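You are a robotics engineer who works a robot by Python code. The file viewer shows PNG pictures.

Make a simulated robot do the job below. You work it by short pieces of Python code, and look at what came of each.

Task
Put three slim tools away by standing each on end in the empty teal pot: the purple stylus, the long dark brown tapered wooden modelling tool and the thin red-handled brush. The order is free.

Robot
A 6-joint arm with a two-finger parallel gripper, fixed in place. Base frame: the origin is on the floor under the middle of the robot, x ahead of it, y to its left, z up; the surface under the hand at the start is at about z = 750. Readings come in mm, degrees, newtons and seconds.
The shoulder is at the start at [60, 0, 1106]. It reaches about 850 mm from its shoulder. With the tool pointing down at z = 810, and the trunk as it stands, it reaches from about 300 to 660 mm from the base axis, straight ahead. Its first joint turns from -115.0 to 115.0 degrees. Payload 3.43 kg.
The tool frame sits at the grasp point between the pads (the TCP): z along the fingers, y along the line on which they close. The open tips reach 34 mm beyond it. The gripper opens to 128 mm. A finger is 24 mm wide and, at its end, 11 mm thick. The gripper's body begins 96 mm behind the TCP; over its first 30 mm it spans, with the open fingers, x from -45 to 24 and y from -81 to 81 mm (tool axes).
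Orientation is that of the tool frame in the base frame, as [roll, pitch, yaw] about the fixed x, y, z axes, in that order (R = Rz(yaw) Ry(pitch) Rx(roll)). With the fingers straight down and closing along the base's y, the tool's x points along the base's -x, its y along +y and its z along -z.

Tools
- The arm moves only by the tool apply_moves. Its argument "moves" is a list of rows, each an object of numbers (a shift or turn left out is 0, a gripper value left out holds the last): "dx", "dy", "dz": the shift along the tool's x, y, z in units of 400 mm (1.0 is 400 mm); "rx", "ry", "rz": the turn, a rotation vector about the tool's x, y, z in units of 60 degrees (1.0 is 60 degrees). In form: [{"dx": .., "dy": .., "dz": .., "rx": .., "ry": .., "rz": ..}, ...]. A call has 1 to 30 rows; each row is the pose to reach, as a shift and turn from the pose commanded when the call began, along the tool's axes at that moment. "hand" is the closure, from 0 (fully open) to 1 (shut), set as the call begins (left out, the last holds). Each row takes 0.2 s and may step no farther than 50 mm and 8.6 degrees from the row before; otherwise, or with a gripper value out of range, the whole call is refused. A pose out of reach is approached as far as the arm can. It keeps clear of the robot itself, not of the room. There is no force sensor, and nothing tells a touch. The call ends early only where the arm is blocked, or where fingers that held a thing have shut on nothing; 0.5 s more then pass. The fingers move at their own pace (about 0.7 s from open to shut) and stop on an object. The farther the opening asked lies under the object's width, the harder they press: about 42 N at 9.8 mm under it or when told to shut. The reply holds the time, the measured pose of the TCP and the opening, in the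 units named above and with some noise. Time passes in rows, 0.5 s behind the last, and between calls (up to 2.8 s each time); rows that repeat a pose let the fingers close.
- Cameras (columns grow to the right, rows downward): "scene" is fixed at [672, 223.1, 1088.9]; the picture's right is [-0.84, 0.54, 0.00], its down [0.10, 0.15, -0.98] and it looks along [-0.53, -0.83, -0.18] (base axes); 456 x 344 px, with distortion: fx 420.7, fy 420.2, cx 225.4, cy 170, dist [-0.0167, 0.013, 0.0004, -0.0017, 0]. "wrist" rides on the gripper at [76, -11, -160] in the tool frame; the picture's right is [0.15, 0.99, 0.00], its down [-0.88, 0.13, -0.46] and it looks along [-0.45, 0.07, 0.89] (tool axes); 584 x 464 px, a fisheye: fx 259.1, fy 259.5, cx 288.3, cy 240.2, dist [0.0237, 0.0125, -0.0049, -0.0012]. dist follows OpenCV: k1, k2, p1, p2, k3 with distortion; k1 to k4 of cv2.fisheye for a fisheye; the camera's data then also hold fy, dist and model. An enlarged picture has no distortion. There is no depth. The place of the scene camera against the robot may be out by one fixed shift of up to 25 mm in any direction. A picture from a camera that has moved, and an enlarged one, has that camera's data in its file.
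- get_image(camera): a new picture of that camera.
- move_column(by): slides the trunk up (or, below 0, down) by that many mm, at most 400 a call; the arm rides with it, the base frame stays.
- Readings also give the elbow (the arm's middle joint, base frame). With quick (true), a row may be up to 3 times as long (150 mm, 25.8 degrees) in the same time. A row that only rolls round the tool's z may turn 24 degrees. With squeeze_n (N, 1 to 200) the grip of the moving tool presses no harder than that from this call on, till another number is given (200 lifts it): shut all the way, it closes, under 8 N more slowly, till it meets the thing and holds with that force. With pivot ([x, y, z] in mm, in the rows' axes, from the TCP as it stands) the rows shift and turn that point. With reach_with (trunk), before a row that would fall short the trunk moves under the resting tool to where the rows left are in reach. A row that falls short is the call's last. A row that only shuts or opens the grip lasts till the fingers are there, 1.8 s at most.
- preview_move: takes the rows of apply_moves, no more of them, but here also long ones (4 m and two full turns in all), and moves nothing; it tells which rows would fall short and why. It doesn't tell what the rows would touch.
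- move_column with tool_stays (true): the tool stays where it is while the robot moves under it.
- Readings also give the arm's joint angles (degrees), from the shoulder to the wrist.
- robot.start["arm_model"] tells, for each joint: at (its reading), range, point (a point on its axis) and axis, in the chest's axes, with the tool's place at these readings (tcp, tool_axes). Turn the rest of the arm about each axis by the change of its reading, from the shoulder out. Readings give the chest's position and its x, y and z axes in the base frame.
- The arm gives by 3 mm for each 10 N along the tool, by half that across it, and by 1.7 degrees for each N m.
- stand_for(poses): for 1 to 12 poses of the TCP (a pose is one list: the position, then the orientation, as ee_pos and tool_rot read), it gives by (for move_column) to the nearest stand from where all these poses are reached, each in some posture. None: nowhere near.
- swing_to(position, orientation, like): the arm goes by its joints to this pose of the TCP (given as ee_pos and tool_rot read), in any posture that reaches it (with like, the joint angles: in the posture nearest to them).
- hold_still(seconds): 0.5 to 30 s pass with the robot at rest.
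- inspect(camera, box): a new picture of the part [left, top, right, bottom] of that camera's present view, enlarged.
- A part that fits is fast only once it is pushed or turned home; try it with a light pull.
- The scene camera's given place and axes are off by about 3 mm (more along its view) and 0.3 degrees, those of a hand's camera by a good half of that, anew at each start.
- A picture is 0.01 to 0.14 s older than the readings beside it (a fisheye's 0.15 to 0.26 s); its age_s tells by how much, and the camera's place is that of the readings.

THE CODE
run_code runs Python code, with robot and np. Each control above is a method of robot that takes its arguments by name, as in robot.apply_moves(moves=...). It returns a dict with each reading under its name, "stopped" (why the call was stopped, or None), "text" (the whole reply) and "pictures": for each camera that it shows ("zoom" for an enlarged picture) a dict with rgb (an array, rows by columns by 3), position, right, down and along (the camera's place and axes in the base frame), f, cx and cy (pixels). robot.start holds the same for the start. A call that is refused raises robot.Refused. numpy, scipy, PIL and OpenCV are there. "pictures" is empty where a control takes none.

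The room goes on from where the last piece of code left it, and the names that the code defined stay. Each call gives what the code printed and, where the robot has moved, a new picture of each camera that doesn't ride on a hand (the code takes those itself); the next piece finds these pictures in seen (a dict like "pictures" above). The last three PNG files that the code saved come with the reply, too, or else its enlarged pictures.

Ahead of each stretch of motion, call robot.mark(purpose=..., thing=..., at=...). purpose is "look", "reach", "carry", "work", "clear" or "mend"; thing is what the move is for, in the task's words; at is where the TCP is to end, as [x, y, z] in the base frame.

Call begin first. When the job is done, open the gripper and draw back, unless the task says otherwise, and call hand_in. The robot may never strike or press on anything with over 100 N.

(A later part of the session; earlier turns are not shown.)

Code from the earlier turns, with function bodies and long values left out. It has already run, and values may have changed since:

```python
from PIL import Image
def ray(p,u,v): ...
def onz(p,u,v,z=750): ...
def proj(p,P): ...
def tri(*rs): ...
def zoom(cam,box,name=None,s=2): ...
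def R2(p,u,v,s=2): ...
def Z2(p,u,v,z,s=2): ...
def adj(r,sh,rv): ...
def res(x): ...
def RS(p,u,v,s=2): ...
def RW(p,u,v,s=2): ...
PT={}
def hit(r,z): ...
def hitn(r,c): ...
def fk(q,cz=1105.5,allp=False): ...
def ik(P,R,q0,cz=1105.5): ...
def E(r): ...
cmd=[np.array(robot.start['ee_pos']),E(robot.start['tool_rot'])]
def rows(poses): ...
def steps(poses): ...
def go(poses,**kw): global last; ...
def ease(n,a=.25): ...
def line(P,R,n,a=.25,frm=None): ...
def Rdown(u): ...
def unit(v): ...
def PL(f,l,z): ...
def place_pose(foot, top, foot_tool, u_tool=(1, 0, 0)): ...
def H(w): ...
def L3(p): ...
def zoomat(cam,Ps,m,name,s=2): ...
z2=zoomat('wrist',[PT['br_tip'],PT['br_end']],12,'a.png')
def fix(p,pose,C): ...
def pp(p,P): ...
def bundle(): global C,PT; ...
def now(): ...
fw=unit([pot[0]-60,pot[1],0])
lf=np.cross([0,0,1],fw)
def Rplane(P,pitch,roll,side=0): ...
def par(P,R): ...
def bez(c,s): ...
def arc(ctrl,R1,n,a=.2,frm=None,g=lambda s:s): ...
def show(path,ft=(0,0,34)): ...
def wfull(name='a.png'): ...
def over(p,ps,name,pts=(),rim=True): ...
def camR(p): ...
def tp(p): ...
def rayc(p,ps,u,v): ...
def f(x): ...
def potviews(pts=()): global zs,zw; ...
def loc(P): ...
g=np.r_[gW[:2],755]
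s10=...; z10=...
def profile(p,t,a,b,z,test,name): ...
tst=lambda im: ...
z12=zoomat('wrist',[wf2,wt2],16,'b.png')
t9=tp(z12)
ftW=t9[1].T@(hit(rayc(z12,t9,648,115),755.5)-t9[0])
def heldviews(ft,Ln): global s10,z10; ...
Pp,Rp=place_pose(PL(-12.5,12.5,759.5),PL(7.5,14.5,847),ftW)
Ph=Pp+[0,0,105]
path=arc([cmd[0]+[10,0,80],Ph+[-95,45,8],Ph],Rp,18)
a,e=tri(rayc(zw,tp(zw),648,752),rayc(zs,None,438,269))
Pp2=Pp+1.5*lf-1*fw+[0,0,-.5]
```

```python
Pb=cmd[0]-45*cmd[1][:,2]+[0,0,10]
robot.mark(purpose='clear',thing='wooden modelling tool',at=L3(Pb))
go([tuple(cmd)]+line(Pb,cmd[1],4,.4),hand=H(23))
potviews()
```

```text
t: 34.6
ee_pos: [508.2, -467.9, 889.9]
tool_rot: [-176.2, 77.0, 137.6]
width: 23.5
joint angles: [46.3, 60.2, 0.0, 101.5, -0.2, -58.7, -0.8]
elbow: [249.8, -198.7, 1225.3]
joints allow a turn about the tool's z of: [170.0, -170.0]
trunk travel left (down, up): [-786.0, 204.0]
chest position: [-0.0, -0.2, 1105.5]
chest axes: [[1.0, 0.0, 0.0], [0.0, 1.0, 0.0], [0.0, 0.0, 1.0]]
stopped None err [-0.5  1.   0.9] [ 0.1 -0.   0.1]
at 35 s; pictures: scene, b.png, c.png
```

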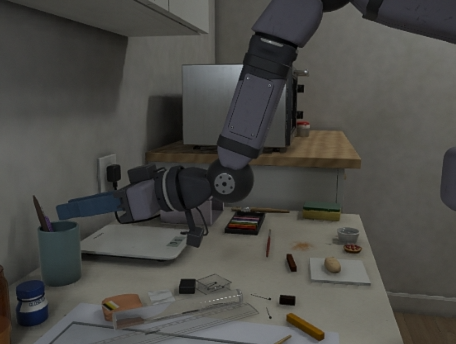

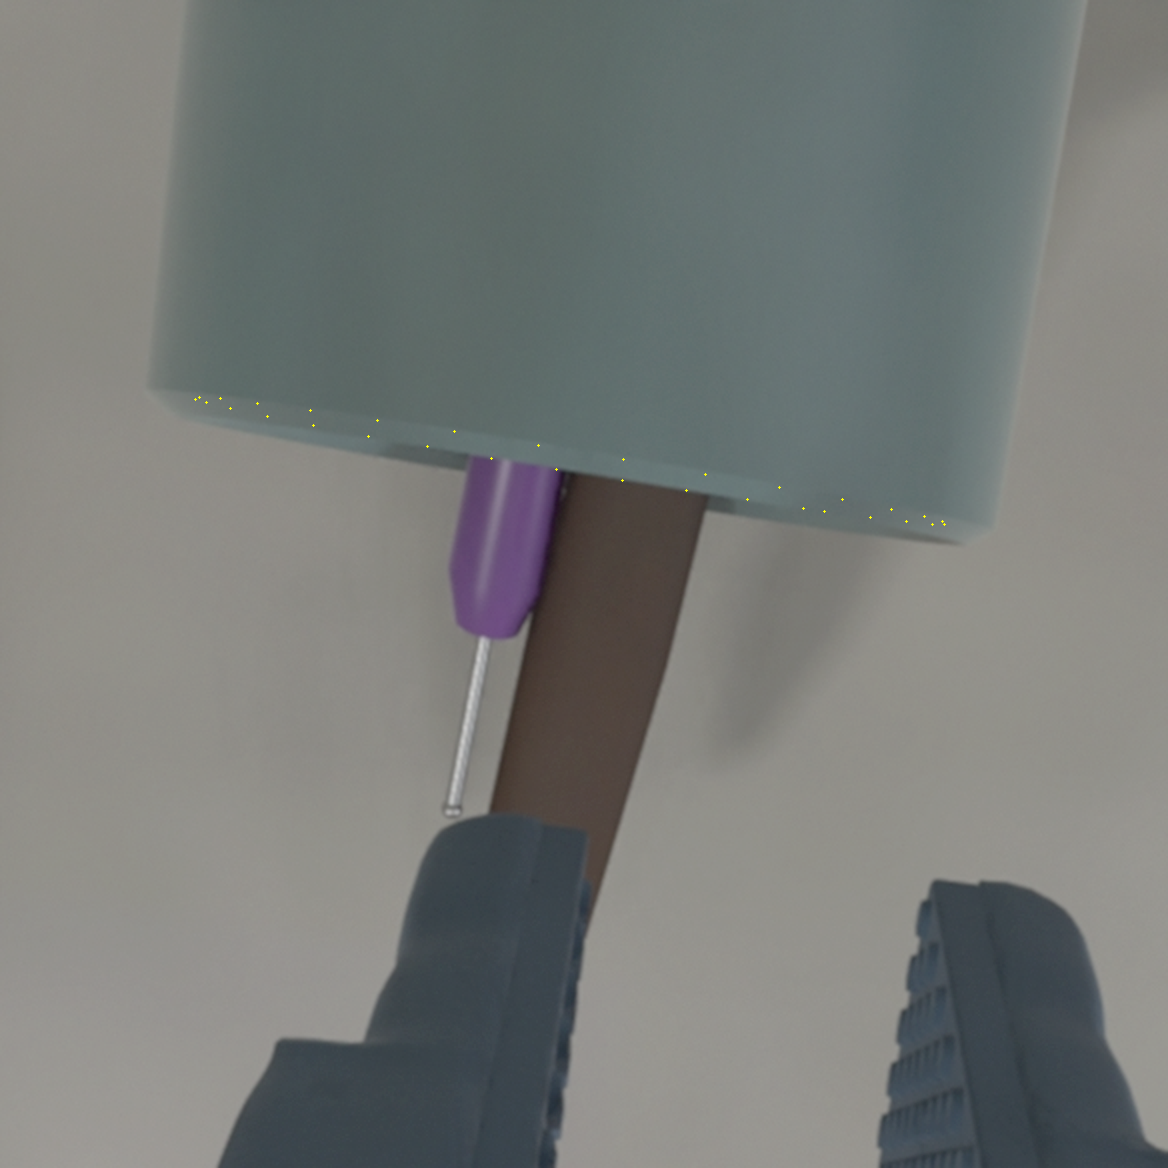

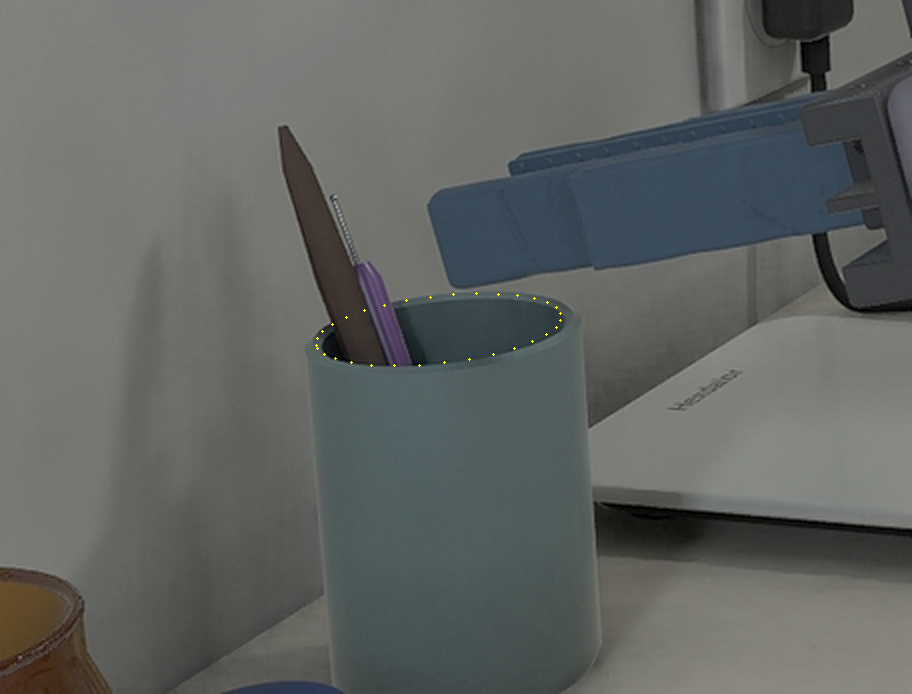

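```python
a,e=tri(rayc(zw,tp(zw),452,810),rayc(zs,None,333,198));b,e2=tri(rayc(zw,tp(zw),487,625),rayc(zs,None,361,268))
print(loc(a),loc(b),e,e2,loc(a+128*unit(b-a)))
tst=lambda im:(im[...,0]>im[...,1]+22)
ss,w,cc,u,v=profile(z2,tp(z2),PT['br_end'],PT['br_fer'],753.5,tst,'a.png')
print([(int(round(s)),round(float(a),1),round(float(c),1)) for s,a,c in list(zip(ss,w,cc))[50:920:25]])
Image.open('a.png').resize((1462,480),Image.LANCZOS).save('a.png')
sbz=zoomat('scene',[PT['br_end'],PT['br_tip']],6,'b.png')
```

```text
[ 35.   -6.8 878.6] [ 27.   -5.5 860.6] [0.7, 0.7] [1.0, 1.0] [-17.1   1.5 762. ]
[(0, 2.8, -0.1), (5, 4.0, -0.1), (10, 4.2, -0.1), (15, 4.3, -0.1), (20, 4.7, -0.1), (25, 4.8, -0.3), (30, 5.1, -0.2), (35, 5.4, -0.3), (40, 5.5, -0.3), (45, 5.8, -0.4), (50, 6.0, -0.4), (55, 6.2, -0.4), (60, 6.4, -0.5), (65, 6.5, -0.5), (70, 6.5, -0.5), (75, 6.3, -0.6), (80, 6.1, -0.6), (85, 6.3, -0.6), (90, 6.0, -0.7), (95, 6.0, -0.7), (100, 5.6, -0.7), (105, 5.2, -0.7), (110, 4.7, -0.7), (115, 0.0, 0.0), (120, 0.0, 0.0), (125, 0.0, 0.0), (130, 0.0, 0.0), (135, 0.0, 0.0), (140, 0.0, 0.0), (145, 0.0, 0.0), (150, 0.0, 0.0), (155, 0.0, 0.0), (160, 0.0, 0.0), (165, 0.0, 0.0), (170, 0.0, 0.0)]
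at 35 s; pictures: a.png, b.png
```

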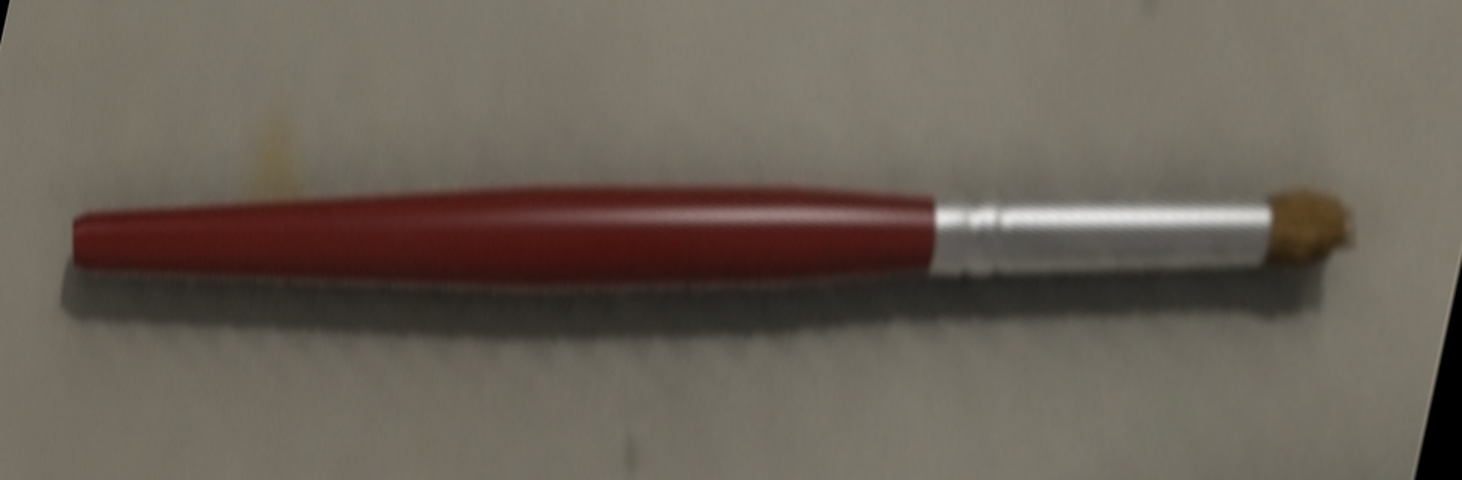

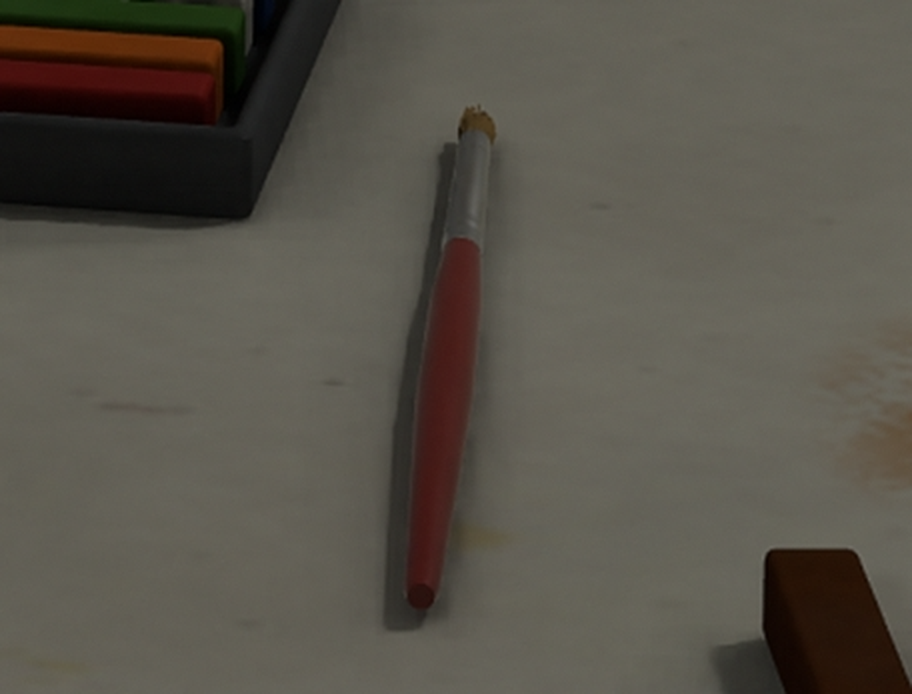

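```python
be=hit(rayc(z2,tp(z2),738,129),753);bt=hit(rayc(z2,tp(z2),486,1102),753);uB=unit(be-bt);RB_=Rdown(uB)
gB=be-104*uB;gB[2]=783.5;print(be,bt,gB)
path=arc([cmd[0]+[-90,70,20],gB+[55,0,100],gB+[0,0,36]],RB_,18)
show(path)
assert steps(path)[:,1].max()<8.5
robot.mark(purpose='reach',thing='thin red-handled brush',at=L3(gB))
go(path,hand=H(20))
z13=zoomat('wrist',[be,bt],14,None);s13=zoomat('scene',[be,bt,cmd[0]],10,None);g=np.r_[gB[:2],753]
over(z13,tp(z13),'b.png',[be,bt,g],False);over(s13,None,'c.png',[be,bt,g],False);print(tp(z13)[0]-cmd[0])
```

```text
[ 176.  -401.3  753. ] [  64.3 -529.2  753. ] [ 107.6 -479.6  783.5]
[ 506.  -466.9  889.6] pt [ 528.8 -490.8  881.5] n 721 wr 444 949 [ 46.2  59.6 102.2   0.3 -58.2  -0.6] [3.4 0.9] 0.0
[ 497.5 -461.4  891.1] pt [ 520.  -485.2  881.8] n 711 wr 437 960 [ 46.4  57.1 105.1   0.3 -56.3   0.8] [10.2  2.7] 0.0
[ 481.7 -453.9  893.2] pt [ 503.5 -477.4  881.8] n 694 wr 425 977 [ 47.   53.1 109.4   0.3 -52.9   3. ] [17.6  4.5] 0.0
[ 457.1 -446.5  895. ] pt [ 477.6 -469.7  880.8] n 670 wr 411 1000 [ 48.3  48.1 114.3   0.3 -47.7   6.2] [25.8  6.3] 0.0
[ 428.1 -442.   895.7] pt [ 446.9 -464.7  878.6] n 645 wr 399 1021 [ 50.1  43.3 118.3   0.3 -41.6   9.5] [29.4  7. ] 0.0
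[ 396.6 -440.4  895.1] pt [ 413.4 -462.4  875.4] n 619 wr 389 1040 [ 52.5  39.1 121.2   0.3 -34.9  12.8] [31.5  7.3] 0.0
[ 363.5 -441.1  893.2] pt [ 378.  -462.4  871. ] n 594 wr 382 1057 [ 55.4  35.7 122.8   0.3 -27.8  16.1] [33.2  7.7] 0.0
[ 329.4 -443.8  890.1] pt [ 341.6 -464.   865.6] n 570 wr 378 1071 [ 58.7  33.2 123.2   0.4 -20.4  19.3] [34.4  8.1] 0.0
[ 295.  -448.   885.7] pt [ 304.8 -466.8  859.2] n 546 wr 376 1082 [ 62.3  31.8 122.4   0.5 -12.8  22.5] [34.9  8.4] 0.0
[ 261.2 -453.2  880.2] pt [ 268.7 -470.2  851.7] n 522 wr 377 1090 [ 66.   31.4 120.4   1.   -5.   25.3] [34.7  8.6] 0.0
[ 228.6 -459.   873.4] pt [ 234.  -473.9  843.4] n 501 wr 380 1095 [ 69.8  32.1 117.3  -1.4   2.7  31. ] [33.8  8.7] 0.0
[ 197.9 -464.8  865.5] pt [ 201.6 -477.3  834.1] n 480 wr 384 1097 [ 73.4  33.9 113.2  -0.3  10.5  33.2] [32.2  8.6] 0.0
[ 170.  -470.2  856.4] pt [ 172.3 -480.   823.9] n 461 wr 390 1096 [ 76.8  36.6 108.1  -0.1  18.2  36.3] [29.9  8.5] 0.0
[ 145.6 -474.8  846.1] pt [ 146.8 -481.6  812.8] n 444 wr 397 1092 [ 79.8  40.1 102.1  -0.1  25.9  39.6] [26.9  8.2] 0.0
[ 126.2 -478.   835.3] pt [ 126.8 -481.9  801.5] n 430 wr 404 1085 [82.1 44.1 95.9 -0.  33.3 42.7] [22.4  7.5] 0.0
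[ 114.8 -479.3  826.7] pt [ 115.  -481.1  792.8] n 422 wr 410 1077 [83.5 47.4 91.1 -0.  38.6 45. ] [14.3  5.2] 0.0
[ 109.2 -479.6  821.3] pt [ 109.3 -480.1  787.3] n 417 wr 414 1072 [84.1 49.4 88.1 -0.  41.8 46.4] [7.8 3. ] 0.0
[ 107.6 -479.6  819.5] pt [ 107.6 -479.6  785.5] n 415 wr 415 1070 [84.3 50.1 87.   0.  42.8 46.8] [2.5 1. ] 0.0
every row is in reach
Traceback (most recent call last):
  File "code33", line 5, in <module>
    assert steps(path)[:,1].max()<8.5
           ^^^^^^^^^^^^^^^^^^^^^^^^^^
AssertionError
at 35 s; pictures: scene
```

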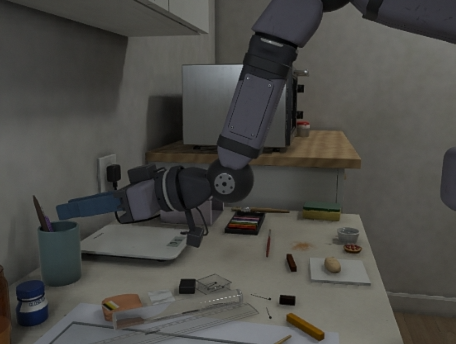

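```python
path=arc([cmd[0]+[-90,70,20],gB+[55,0,100],gB+[0,0,36]],RB_,20)
robot.mark(purpose='reach',thing='thin red-handled brush',at=L3(gB))
go(path,hand=H(19))
z13=zoomat('wrist',[be,bt],14,None);s13=zoomat('scene',[be,bt,cmd[0]],10,None);g=np.r_[gB[:2],753]
over(z13,tp(z13),'b.png',[be,bt,g],False);over(s13,None,'c.png',[be,bt,g],False);print(tp(z13)[0]-cmd[0])
```

```text
t: 38.9
ee_pos: [106.3, -478.8, 820.2]
tool_rot: [179.7, 0.0, 48.6]
width: 19.4
joint angles: [84.5, 50.0, 0.0, 87.6, 0.2, 42.3, 46.8]
elbow: [84.9, -248.8, 1269.3]
joints allow a turn about the tool's z of: [120.0, -220.0]
trunk travel left (down, up): [-786.0, 204.0]
chest position: [0.1, -0.2, 1105.5]
chest axes: [[1.0, 0.0, -0.0001], [0.0, 1.0, 0.0], [0.0001, 0.0, 1.0]]
stopped None err [-1.3  0.8  0.7] [-0.2 -0.2 -0.3]
[0.5 2.4 0.1]
at 39 s; pictures: scene, b.png, c.png
```

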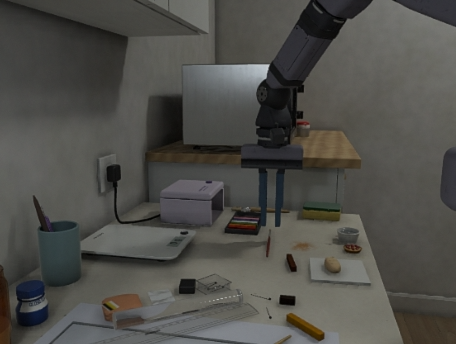

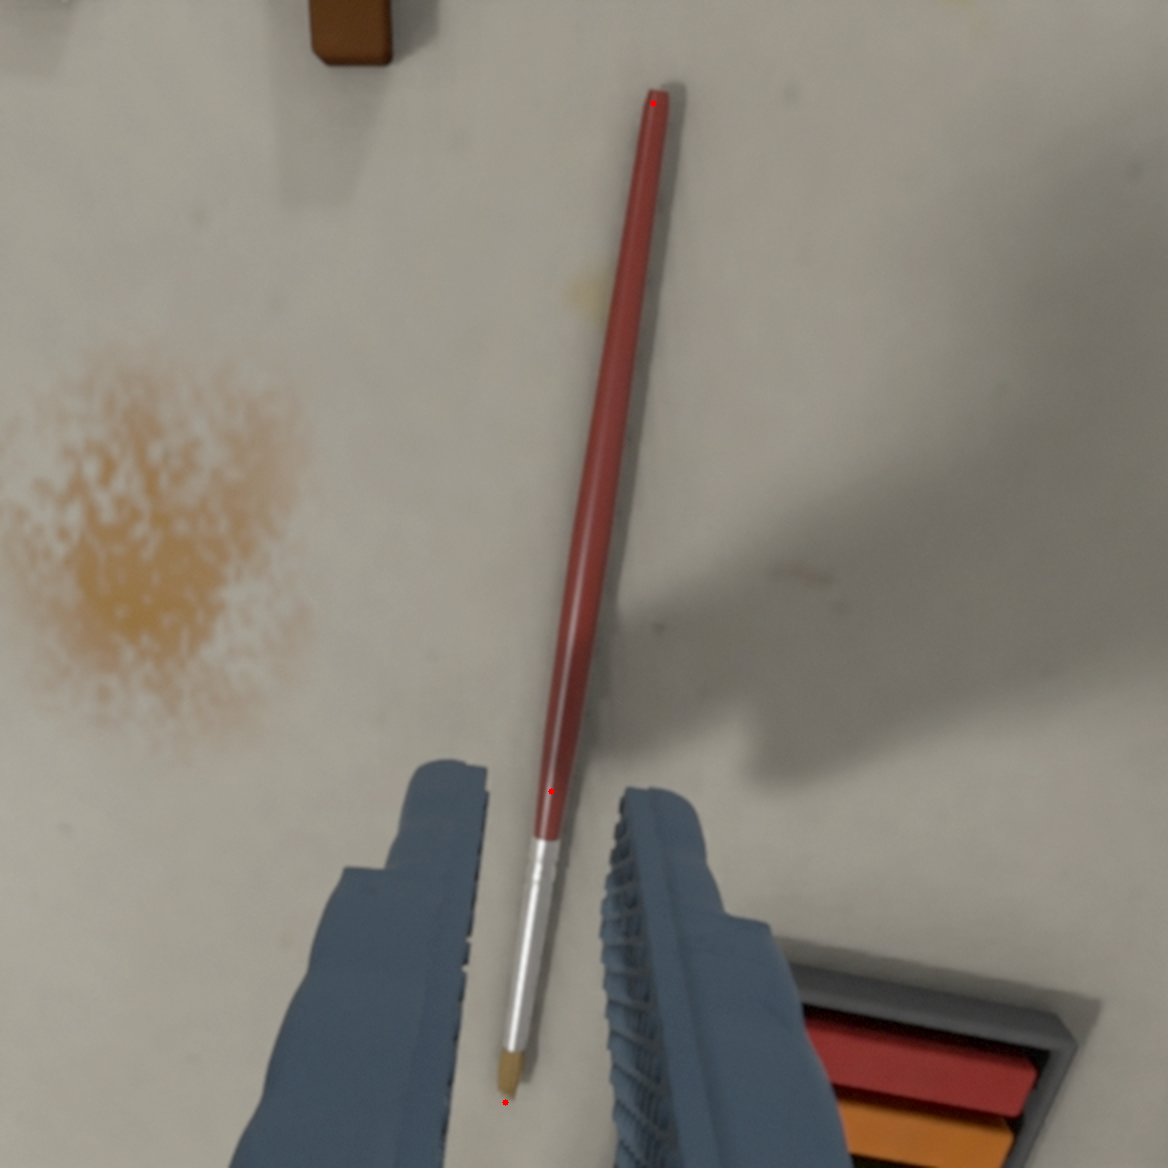

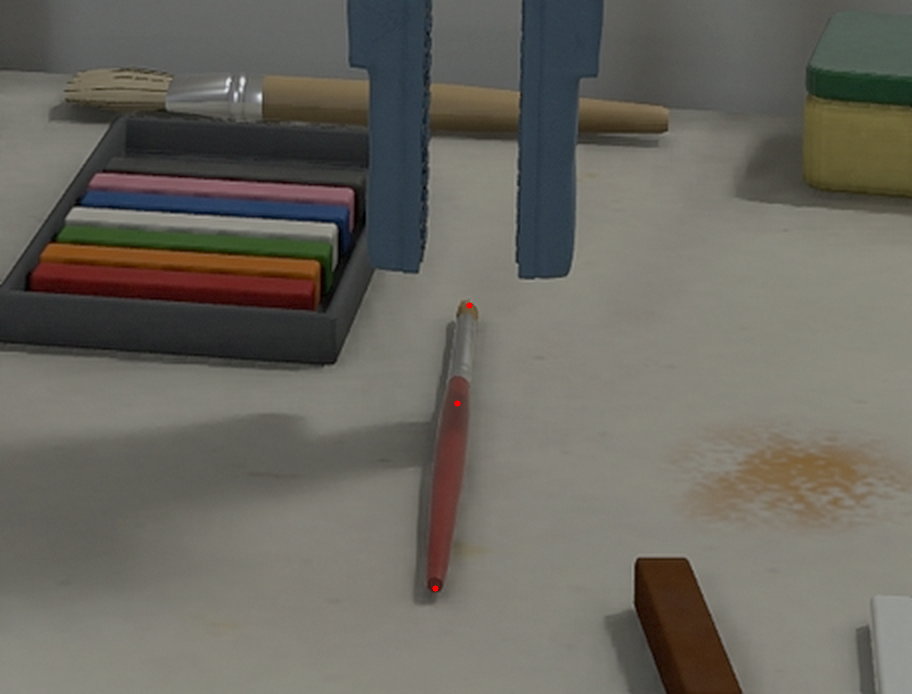

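```python
t=tp(z13);print(t[1].T@(hit(rayc(z13,t,658,92),753)-t[0]),t[1].T@(hit(rayc(z13,t,547,838),753)-t[0]))
tgt=gB+1.6*RB_[:,1];tgt[2]=782.7
robot.mark(purpose='reach',thing='thin red-handled brush',at=L3(tgt))
go(line(tgt,RB_,5,.45))
z14=zoomat('wrist',[be,bt],14,'b.png');s14=zoomat('scene',[gB-[0,0,30]],22,'c.png');print(tp(z14)[0])
```

```text
[103.2   1.4  66.6] [-11.1   1.7  66.6]
t: 40.1
ee_pos: [106.4, -480.9, 783.4]
tool_rot: [179.7, 0.1, 48.7]
width: 19.5
joint angles: [84.4, 55.2, 0.0, 85.6, 0.1, 39.1, 46.8]
elbow: [86.8, -261.4, 1247.6]
joints allow a turn about the tool's z of: [120.0, -220.0]
trunk travel left (down, up): [-786.0, 204.0]
chest position: [-0.1, 0.1, 1105.5]
chest axes: [[1.0, 0.0, 0.0001], [0.0, 1.0, -0.0003], [-0.0001, 0.0003, 1.0]]
stopped None err [-2.4 -0.2  0.7] [-0.3 -0.2 -0.2]
[ 108.5 -480.   785. ]
at 40 s; pictures: scene, b.png, c.png
```

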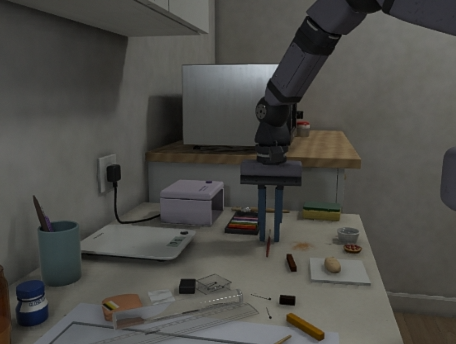

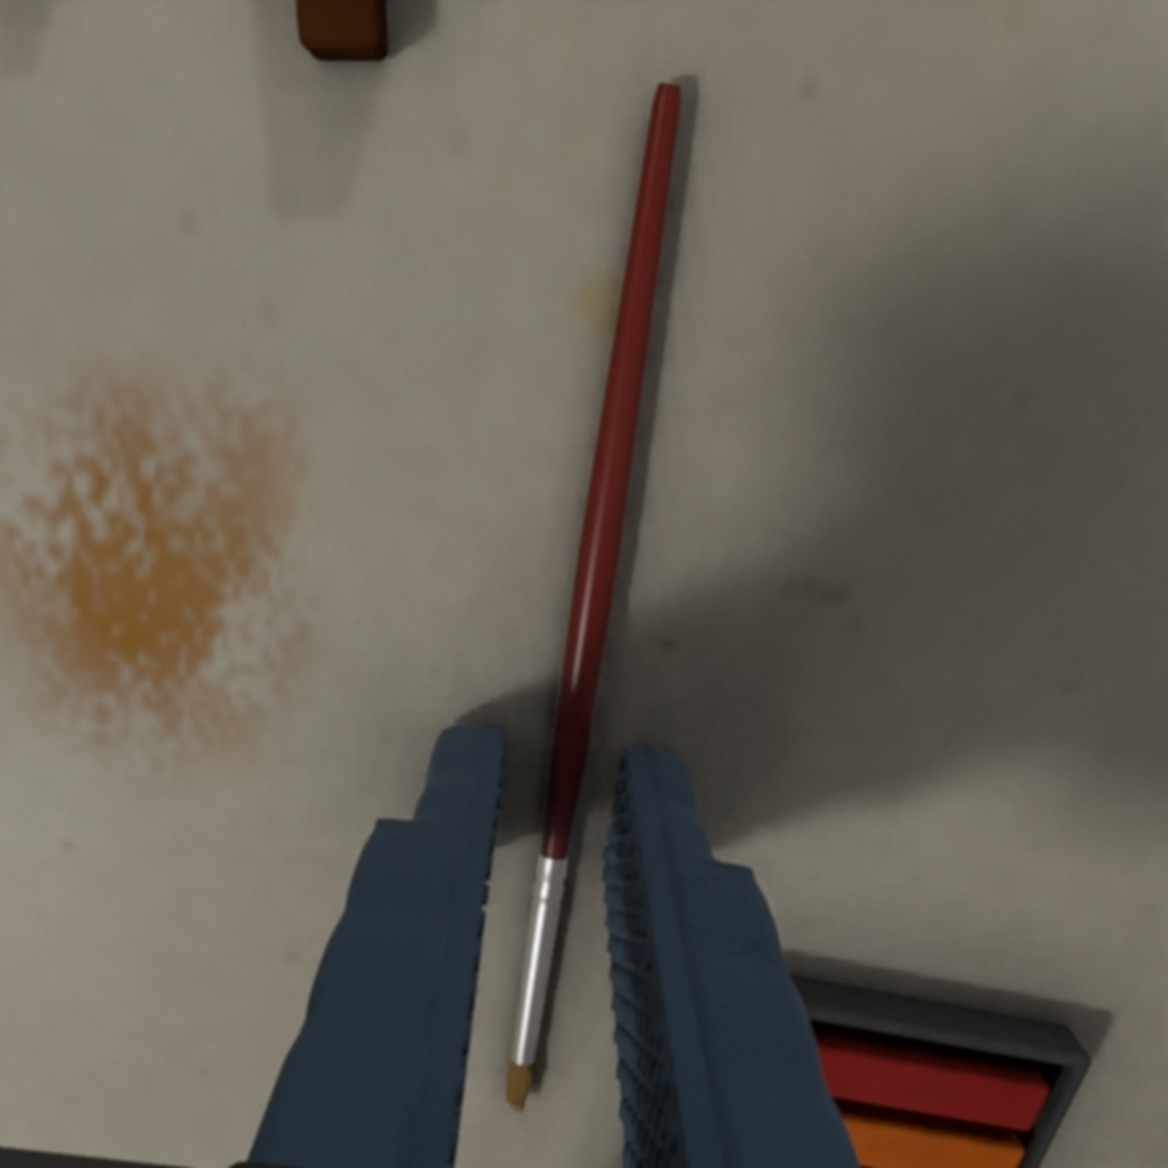

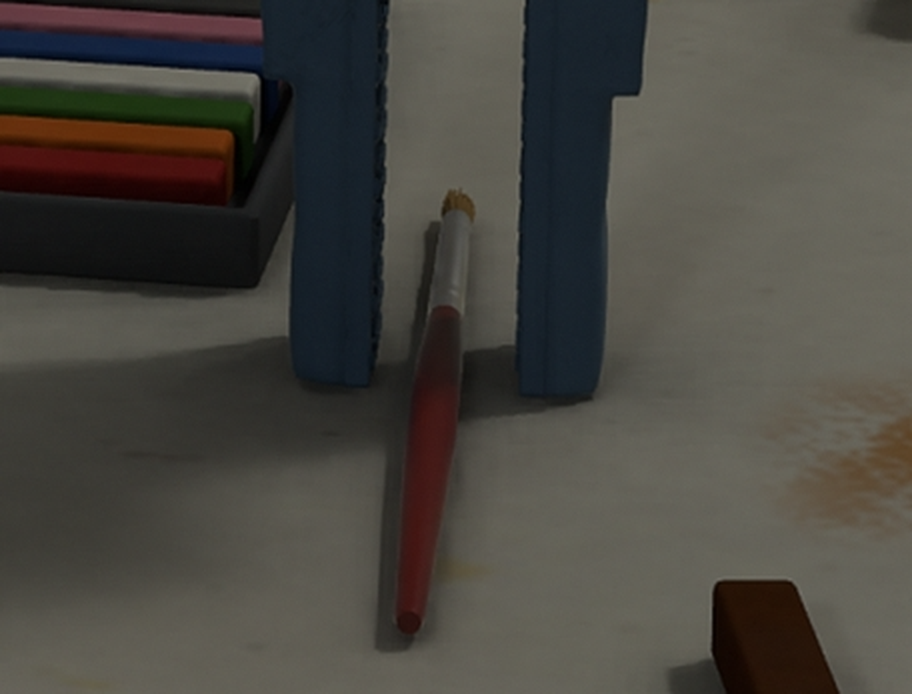

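```python
p=(cmd[0]+1.0*RB_[:,1]+0.7*uB+[0,0,-.8],cmd[1])
robot.mark(purpose='reach',thing='thin red-handled brush',at=L3(p[0]))
go([p,p,p],hand=1.0,squeeze_n=30)
z15=zoomat('wrist',[be,bt],14,'b.png');s15=zoomat('scene',[gB-[0,0,30]],22,'c.png');print(tp(z15)[0])
```

```text
t: 40.8
ee_pos: [108.6, -482.4, 784.4]
tool_rot: [179.9, 0.2, 48.9]
width: 5.1
joint angles: [84.2, 55.3, 0.0, 85.3, -0.2, 39.2, 47.1]
elbow: [88.0, -263.9, 1248.9]
joints allow a turn about the tool's z of: [120.0, -220.0]
trunk travel left (down, up): [-786.0, 204.0]
chest position: [-0.3, 0.2, 1105.5]
chest axes: [[1.0, 0.0, 0.0003], [0.0, 1.0, -0.0004], [-0.0003, 0.0004, 1.0]]
stopped None err [-1.4 -1.6  2.5] [-0.2  0.1  0. ]
[ 110.  -481.6  783. ]
at 41 s; pictures: scene, b.png, c.png
```

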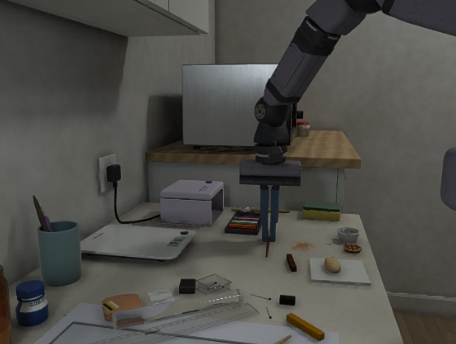

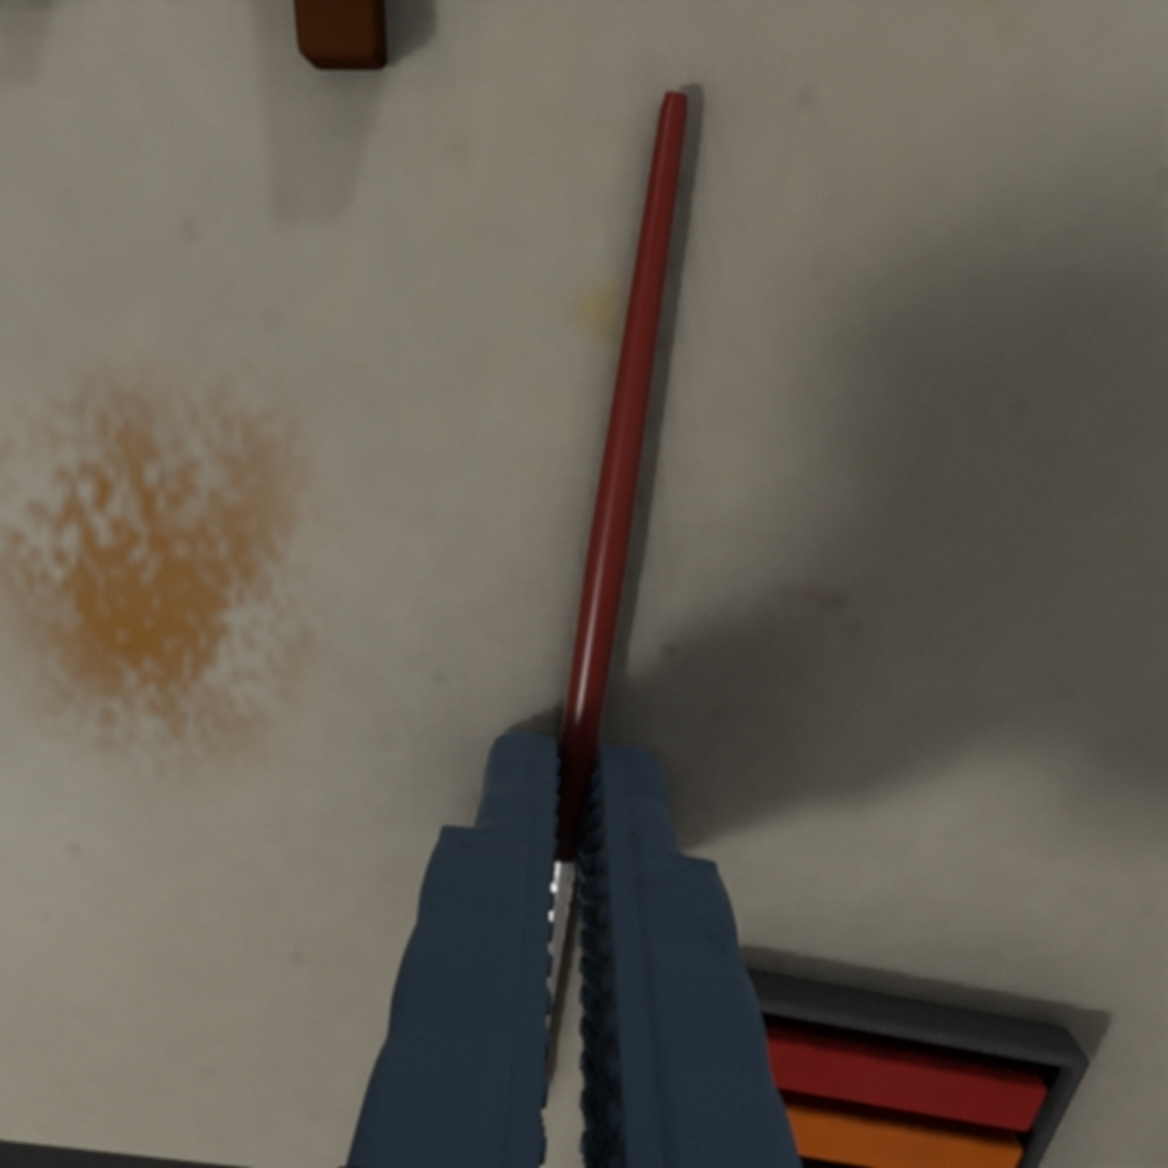

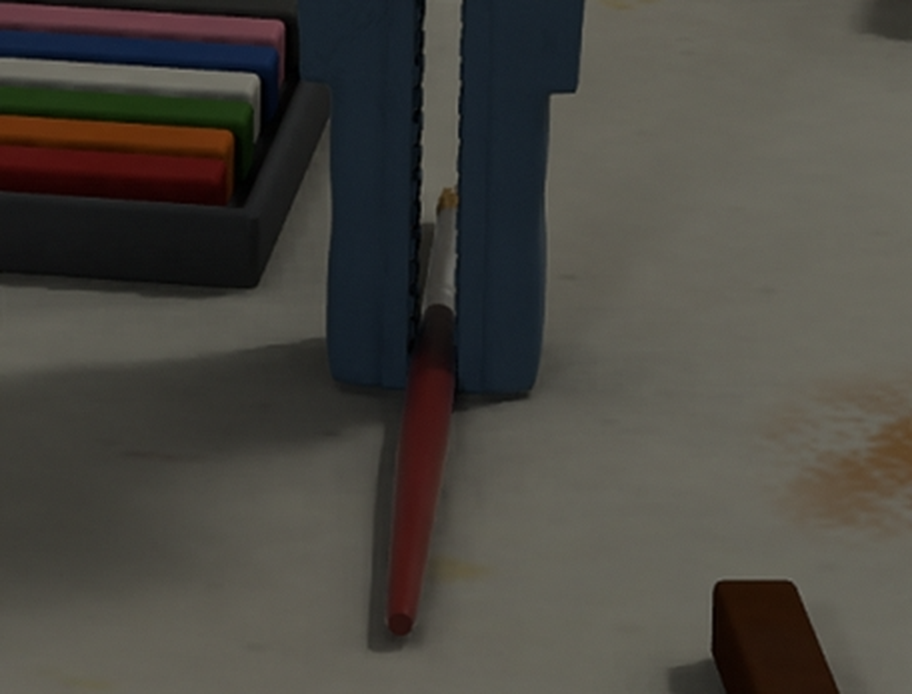

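```python
t=tp(z15);ftB=t[1].T@(hit(rayc(z15,t,676,94),753)-t[0]);print(ftB)
Pp,Rp=place_pose(PL(-14,-11,759.5),PL(6,-15,847),ftB)
robot.mark(purpose='carry',thing='thin red-handled brush',at=L3(Pp))
go(line(cmd[0]+[0,0,22],cmd[1],4,.4))
heldviews(ftB,170)
```

```text
[104.8  -0.3  29.8]
t: 41.9
ee_pos: [110.6, -481.1, 803.1]
tool_rot: [179.9, -0.1, 48.8]
width: 5.2
joint angles: [84.2, 52.4, 0.0, 86.4, 0.1, 41.3, 46.9]
elbow: [85.8, -257.0, 1257.8]
joints allow a turn about the tool's z of: [120.0, -220.0]
trunk travel left (down, up): [-786.0, 204.0]
chest position: [-0.0, -0.2, 1105.4]
chest axes: [[1.0, 0.0, 0.0], [0.0, 1.0, 0.0], [0.0, 0.0, 1.0]]
stopped None err [ 0.6 -0.3 -0.8] [ 0.  -0.1 -0.1]
at 42 s; pictures: scene, b.png, c.png
```

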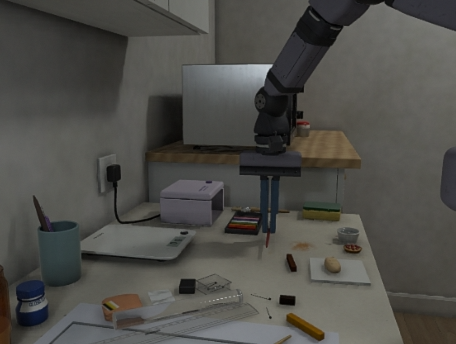

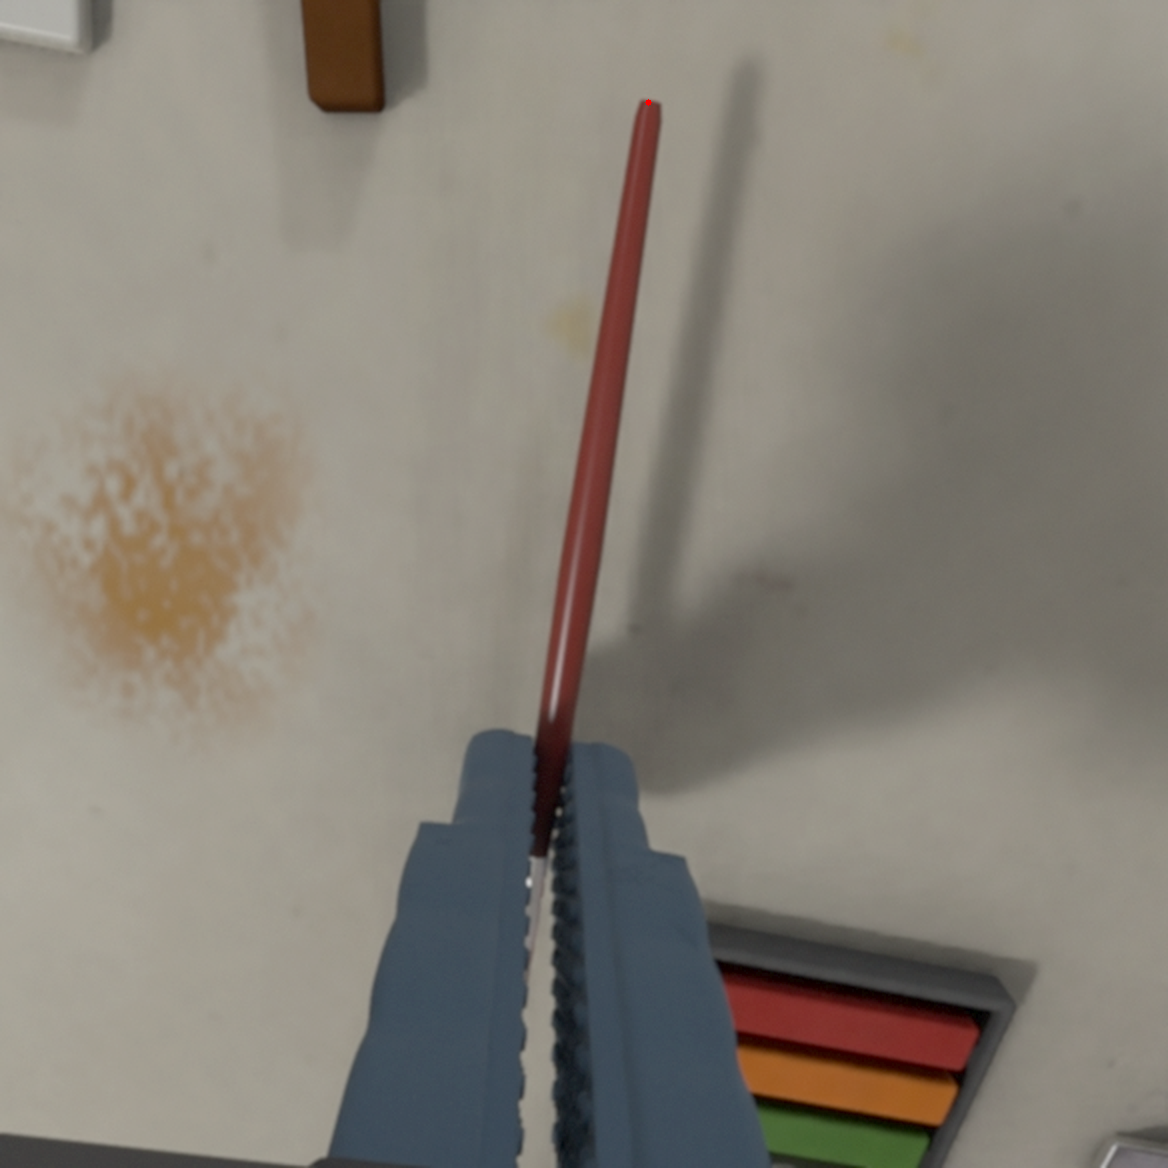

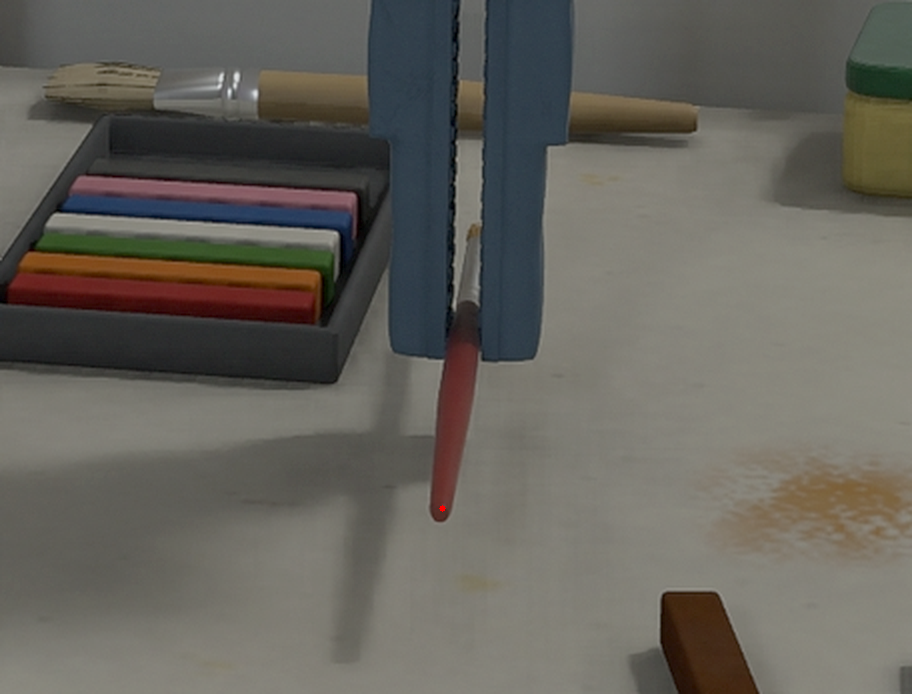

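```python
Ph=Pp+[0,0,105]
path=arc([cmd[0]+[20,10,80],Ph+[-125,25,8],Ph],Rp,22)
show(path,ftB)
assert steps(path)[:,1].max()<8.5
robot.mark(purpose='carry',thing='thin red-handled brush',at=L3(Pp))
go(path)
potviews([cmd[0]+cmd[1]@ftB])
```

```text
[ 110.4 -480.6  805.5] pt [ 178.7 -401.3  775.1] n 418 wr 416 1056 [84.  51.9 86.9  0.  40.7 46.8] [1.6 0.6] 0.0
[ 112.  -480.1  810.1] pt [ 178.9 -400.4  777.9] n 420 wr 412 1061 [83.8 50.2 89.2  0.  38.5 45.9] [5.  1.8] 0.0
[ 115.9 -479.4  818. ] pt [ 180.2 -399.   782.5] n 423 wr 406 1068 [83.3 47.7 92.8  0.  35.1 44.5] [8.8 3.1] 0.0
[ 123.5 -478.8  829.1] pt [ 183.8 -397.4  788.9] n 430 wr 398 1078 [82.4 44.3 97.3 -0.  30.4 42.5] [13.5  4.5] 0.0
[ 136.2 -478.5  842.9] pt [ 191.  -396.4  796.7] n 440 wr 391 1088 [ 80.9  40.6 102.1  -0.   25.   40. ] [18.8  5.9] 0.0
[ 152.6 -478.7  856.9] pt [ 201.3 -396.5  804.5] n 454 wr 387 1097 [ 79.   37.3 106.3  -0.   19.8  37.4] [21.6  6.2] 0.0
[ 172.1 -479.4  870.7] pt [ 214.3 -397.9  812. ] n 471 wr 384 1105 [ 76.8  34.5 109.8  -0.   14.7  34.9] [23.9  6.4] 0.0
[ 194.3 -480.7  884.3] pt [ 229.8 -400.7  819.3] n 490 wr 383 1111 [ 74.4  32.2 112.5  -0.    9.9  32.4] [26.   6.6] 0.0
[ 218.7 -482.4  897.3] pt [ 247.7 -405.1  826.2] n 511 wr 384 1115 [ 71.8  30.5 114.5  -0.1   5.2  29.9] [27.7  6.6] 0.0
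[ 244.9 -484.4  909.8] pt [ 267.8 -410.9  832.8] n 533 wr 387 1118 [ 69.1  29.5 115.9  -0.9   0.5  28.1] [29.1  6.7] 0.0
[ 272.6 -486.9  921.6] pt [ 290.  -418.1  838.9] n 557 wr 391 1118 [ 66.4  29.  116.5   0.1  -4.1  24.6] [30.2  6.6] 0.0
[ 301.3 -489.7  932.5] pt [ 313.9 -426.7  844.5] n 581 wr 397 1116 [ 63.8  29.3 116.5   0.1  -8.7  22.1] [30.8  6.5] 0.0
[ 330.6 -492.8  942.4] pt [ 339.3 -436.4  849.6] n 606 wr 405 1113 [ 61.2  30.2 115.9   0.  -13.4  19.6] [31.1  6.4] 0.0
[ 360.  -496.2  951.2] pt [ 365.9 -447.2  854.1] n 631 wr 414 1107 [ 58.8  31.7 114.6   0.  -18.   17. ] [31.   6.3] 0.0
[ 389.3 -499.8  958.8] pt [ 393.3 -458.8  857.9] n 656 wr 425 1099 [ 56.6  33.8 112.8   0.  -22.7  14.5] [30.4  6.1] 0.0
[ 418.  -503.6  964.9] pt [ 421. -471.  861.] n 681 wr 436 1089 [ 54.6  36.5 110.4   0.  -27.3  11.9] [29.5  5.9] 0.0
[ 445.6 -507.5  969.6] pt [ 448.6 -483.7  863.3] n 704 wr 449 1076 [ 52.8  39.6 107.5   0.  -31.9   9.4] [28.3  5.8] 0.0
[ 471.3 -511.5  972.5] pt [ 475.  -496.6  864.6] n 727 wr 462 1062 [ 51.2  43.2 104.1   0.  -36.4   6.9] [26.2  5.5] 0.0
[ 490.8 -514.9  973.6] pt [ 495.6 -507.2  865. ] n 743 wr 473 1049 [ 50.1  46.4 101.    0.  -40.    4.9] [19.9  4.4] 0.0
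[ 503.9 -517.3  973.7] pt [ 509.6 -514.8  864.9] n 755 wr 480 1038 [ 49.4  48.8  98.6   0.  -42.5   3.4] [13.3  3.1] 0.0
[ 511.5 -518.7  973.4] pt [ 517.8 -519.4  864.6] n 761 wr 485 1032 [ 49.   50.3  97.1   0.  -44.    2.6] [7.7 1.8] 0.0
[ 513.9 -519.2  973.2] pt [ 520.4 -520.9  864.5] n 764 wr 486 1029 [ 48.8  50.8  96.6   0.  -44.5   2.3] [2.5 0.6] 0.0
every row is in reach
t: 46.6
ee_pos: [513.8, -518.5, 972.6]
tool_rot: [169.6, 76.6, 120.5]
width: 5.2
joint angles: [48.7, 50.9, 0.0, 96.6, 0.4, -44.3, 2.2]
elbow: [227.1, -193.2, 1266.2]
joints allow a turn about the tool's z of: [170.0, -170.0]
trunk travel left (down, up): [-786.0, 204.0]
chest position: [0.1, -0.1, 1105.5]
chest axes: [[1.0, 0.0, -0.0001], [0.0, 1.0, -0.0001], [0.0001, 0.0001, 1.0]]
stopped None err [-0.1  0.7 -0.6] [ 0.3  0.  -0. ]
at 47 s; pictures: scene, b.png, c.png
```

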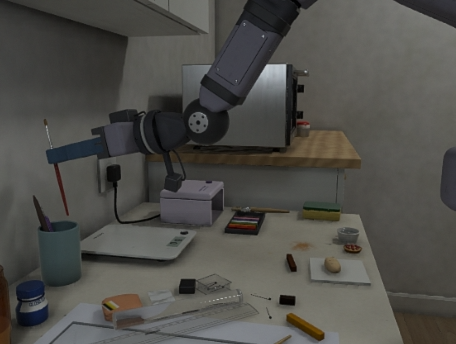

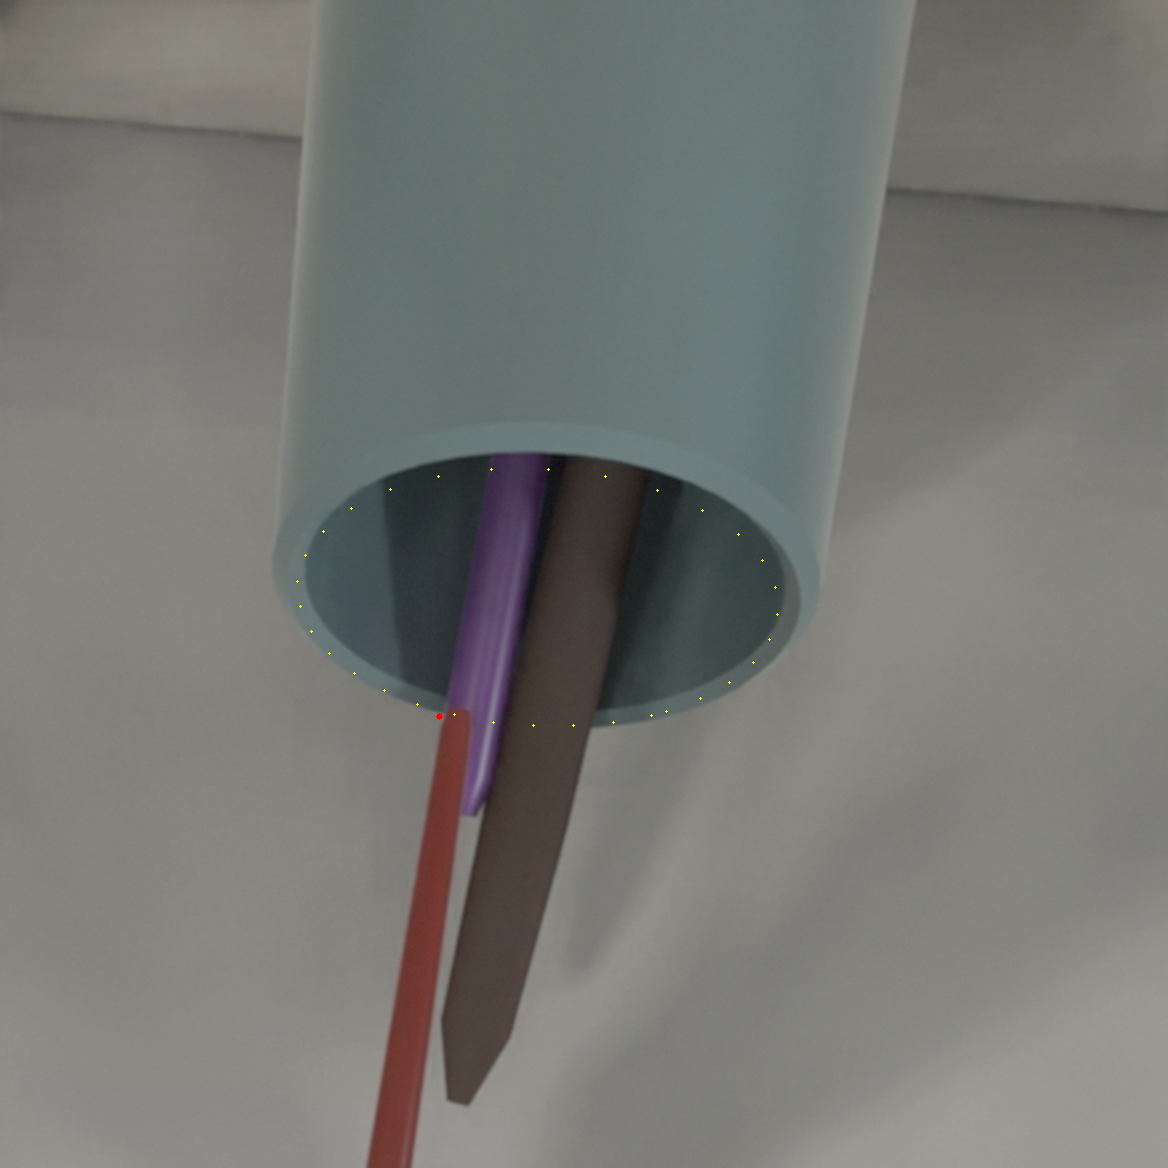

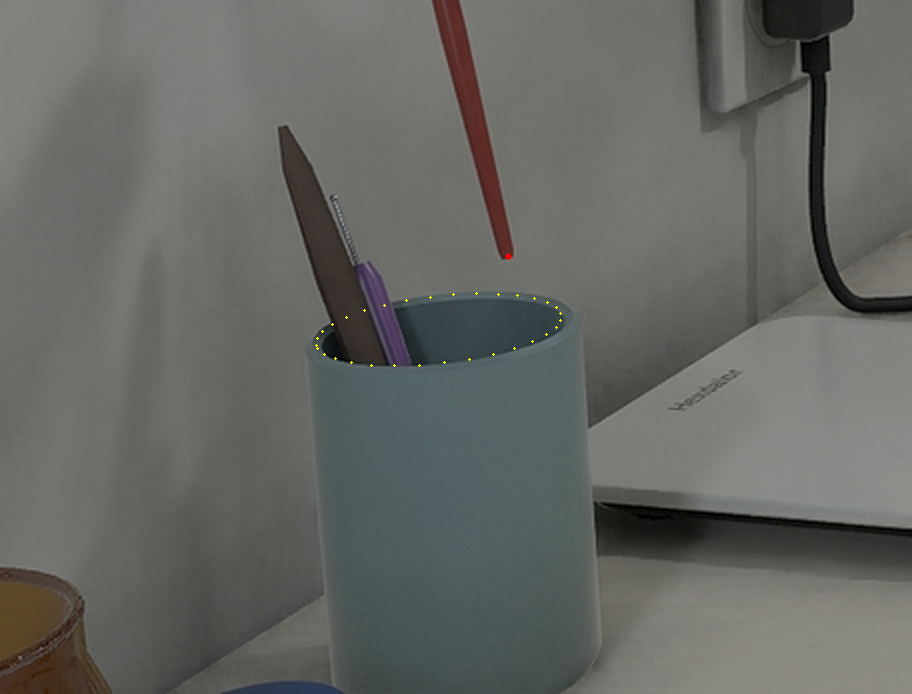

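```python
Pp2=Pp-1.5*lf
robot.mark(purpose='carry',thing='thin red-handled brush',at=L3(Pp2))
go(line(Pp2,Rp,9,.4))
potviews()
```

```text
t: 48.7
ee_pos: [513.6, -520.8, 869.9]
tool_rot: [169.6, 76.6, 120.4]
width: 5.2
joint angles: [48.9, 67.6, 0.0, 87.8, 0.1, -52.2, 2.4]
elbow: [249.5, -218.4, 1189.0]
joints allow a turn about the tool's z of: [170.0, -170.0]
trunk travel left (down, up): [-786.0, 204.0]
chest position: [-0.0, -0.2, 1105.5]
chest axes: [[1.0, 0.0, 0.0], [0.0, 1.0, 0.0], [0.0, 0.0, 1.0]]
stopped None err [ 0.8 -0.6  1.7] [ 0.3  0.  -0.1]
at 49 s; pictures: scene, b.png, c.png
```

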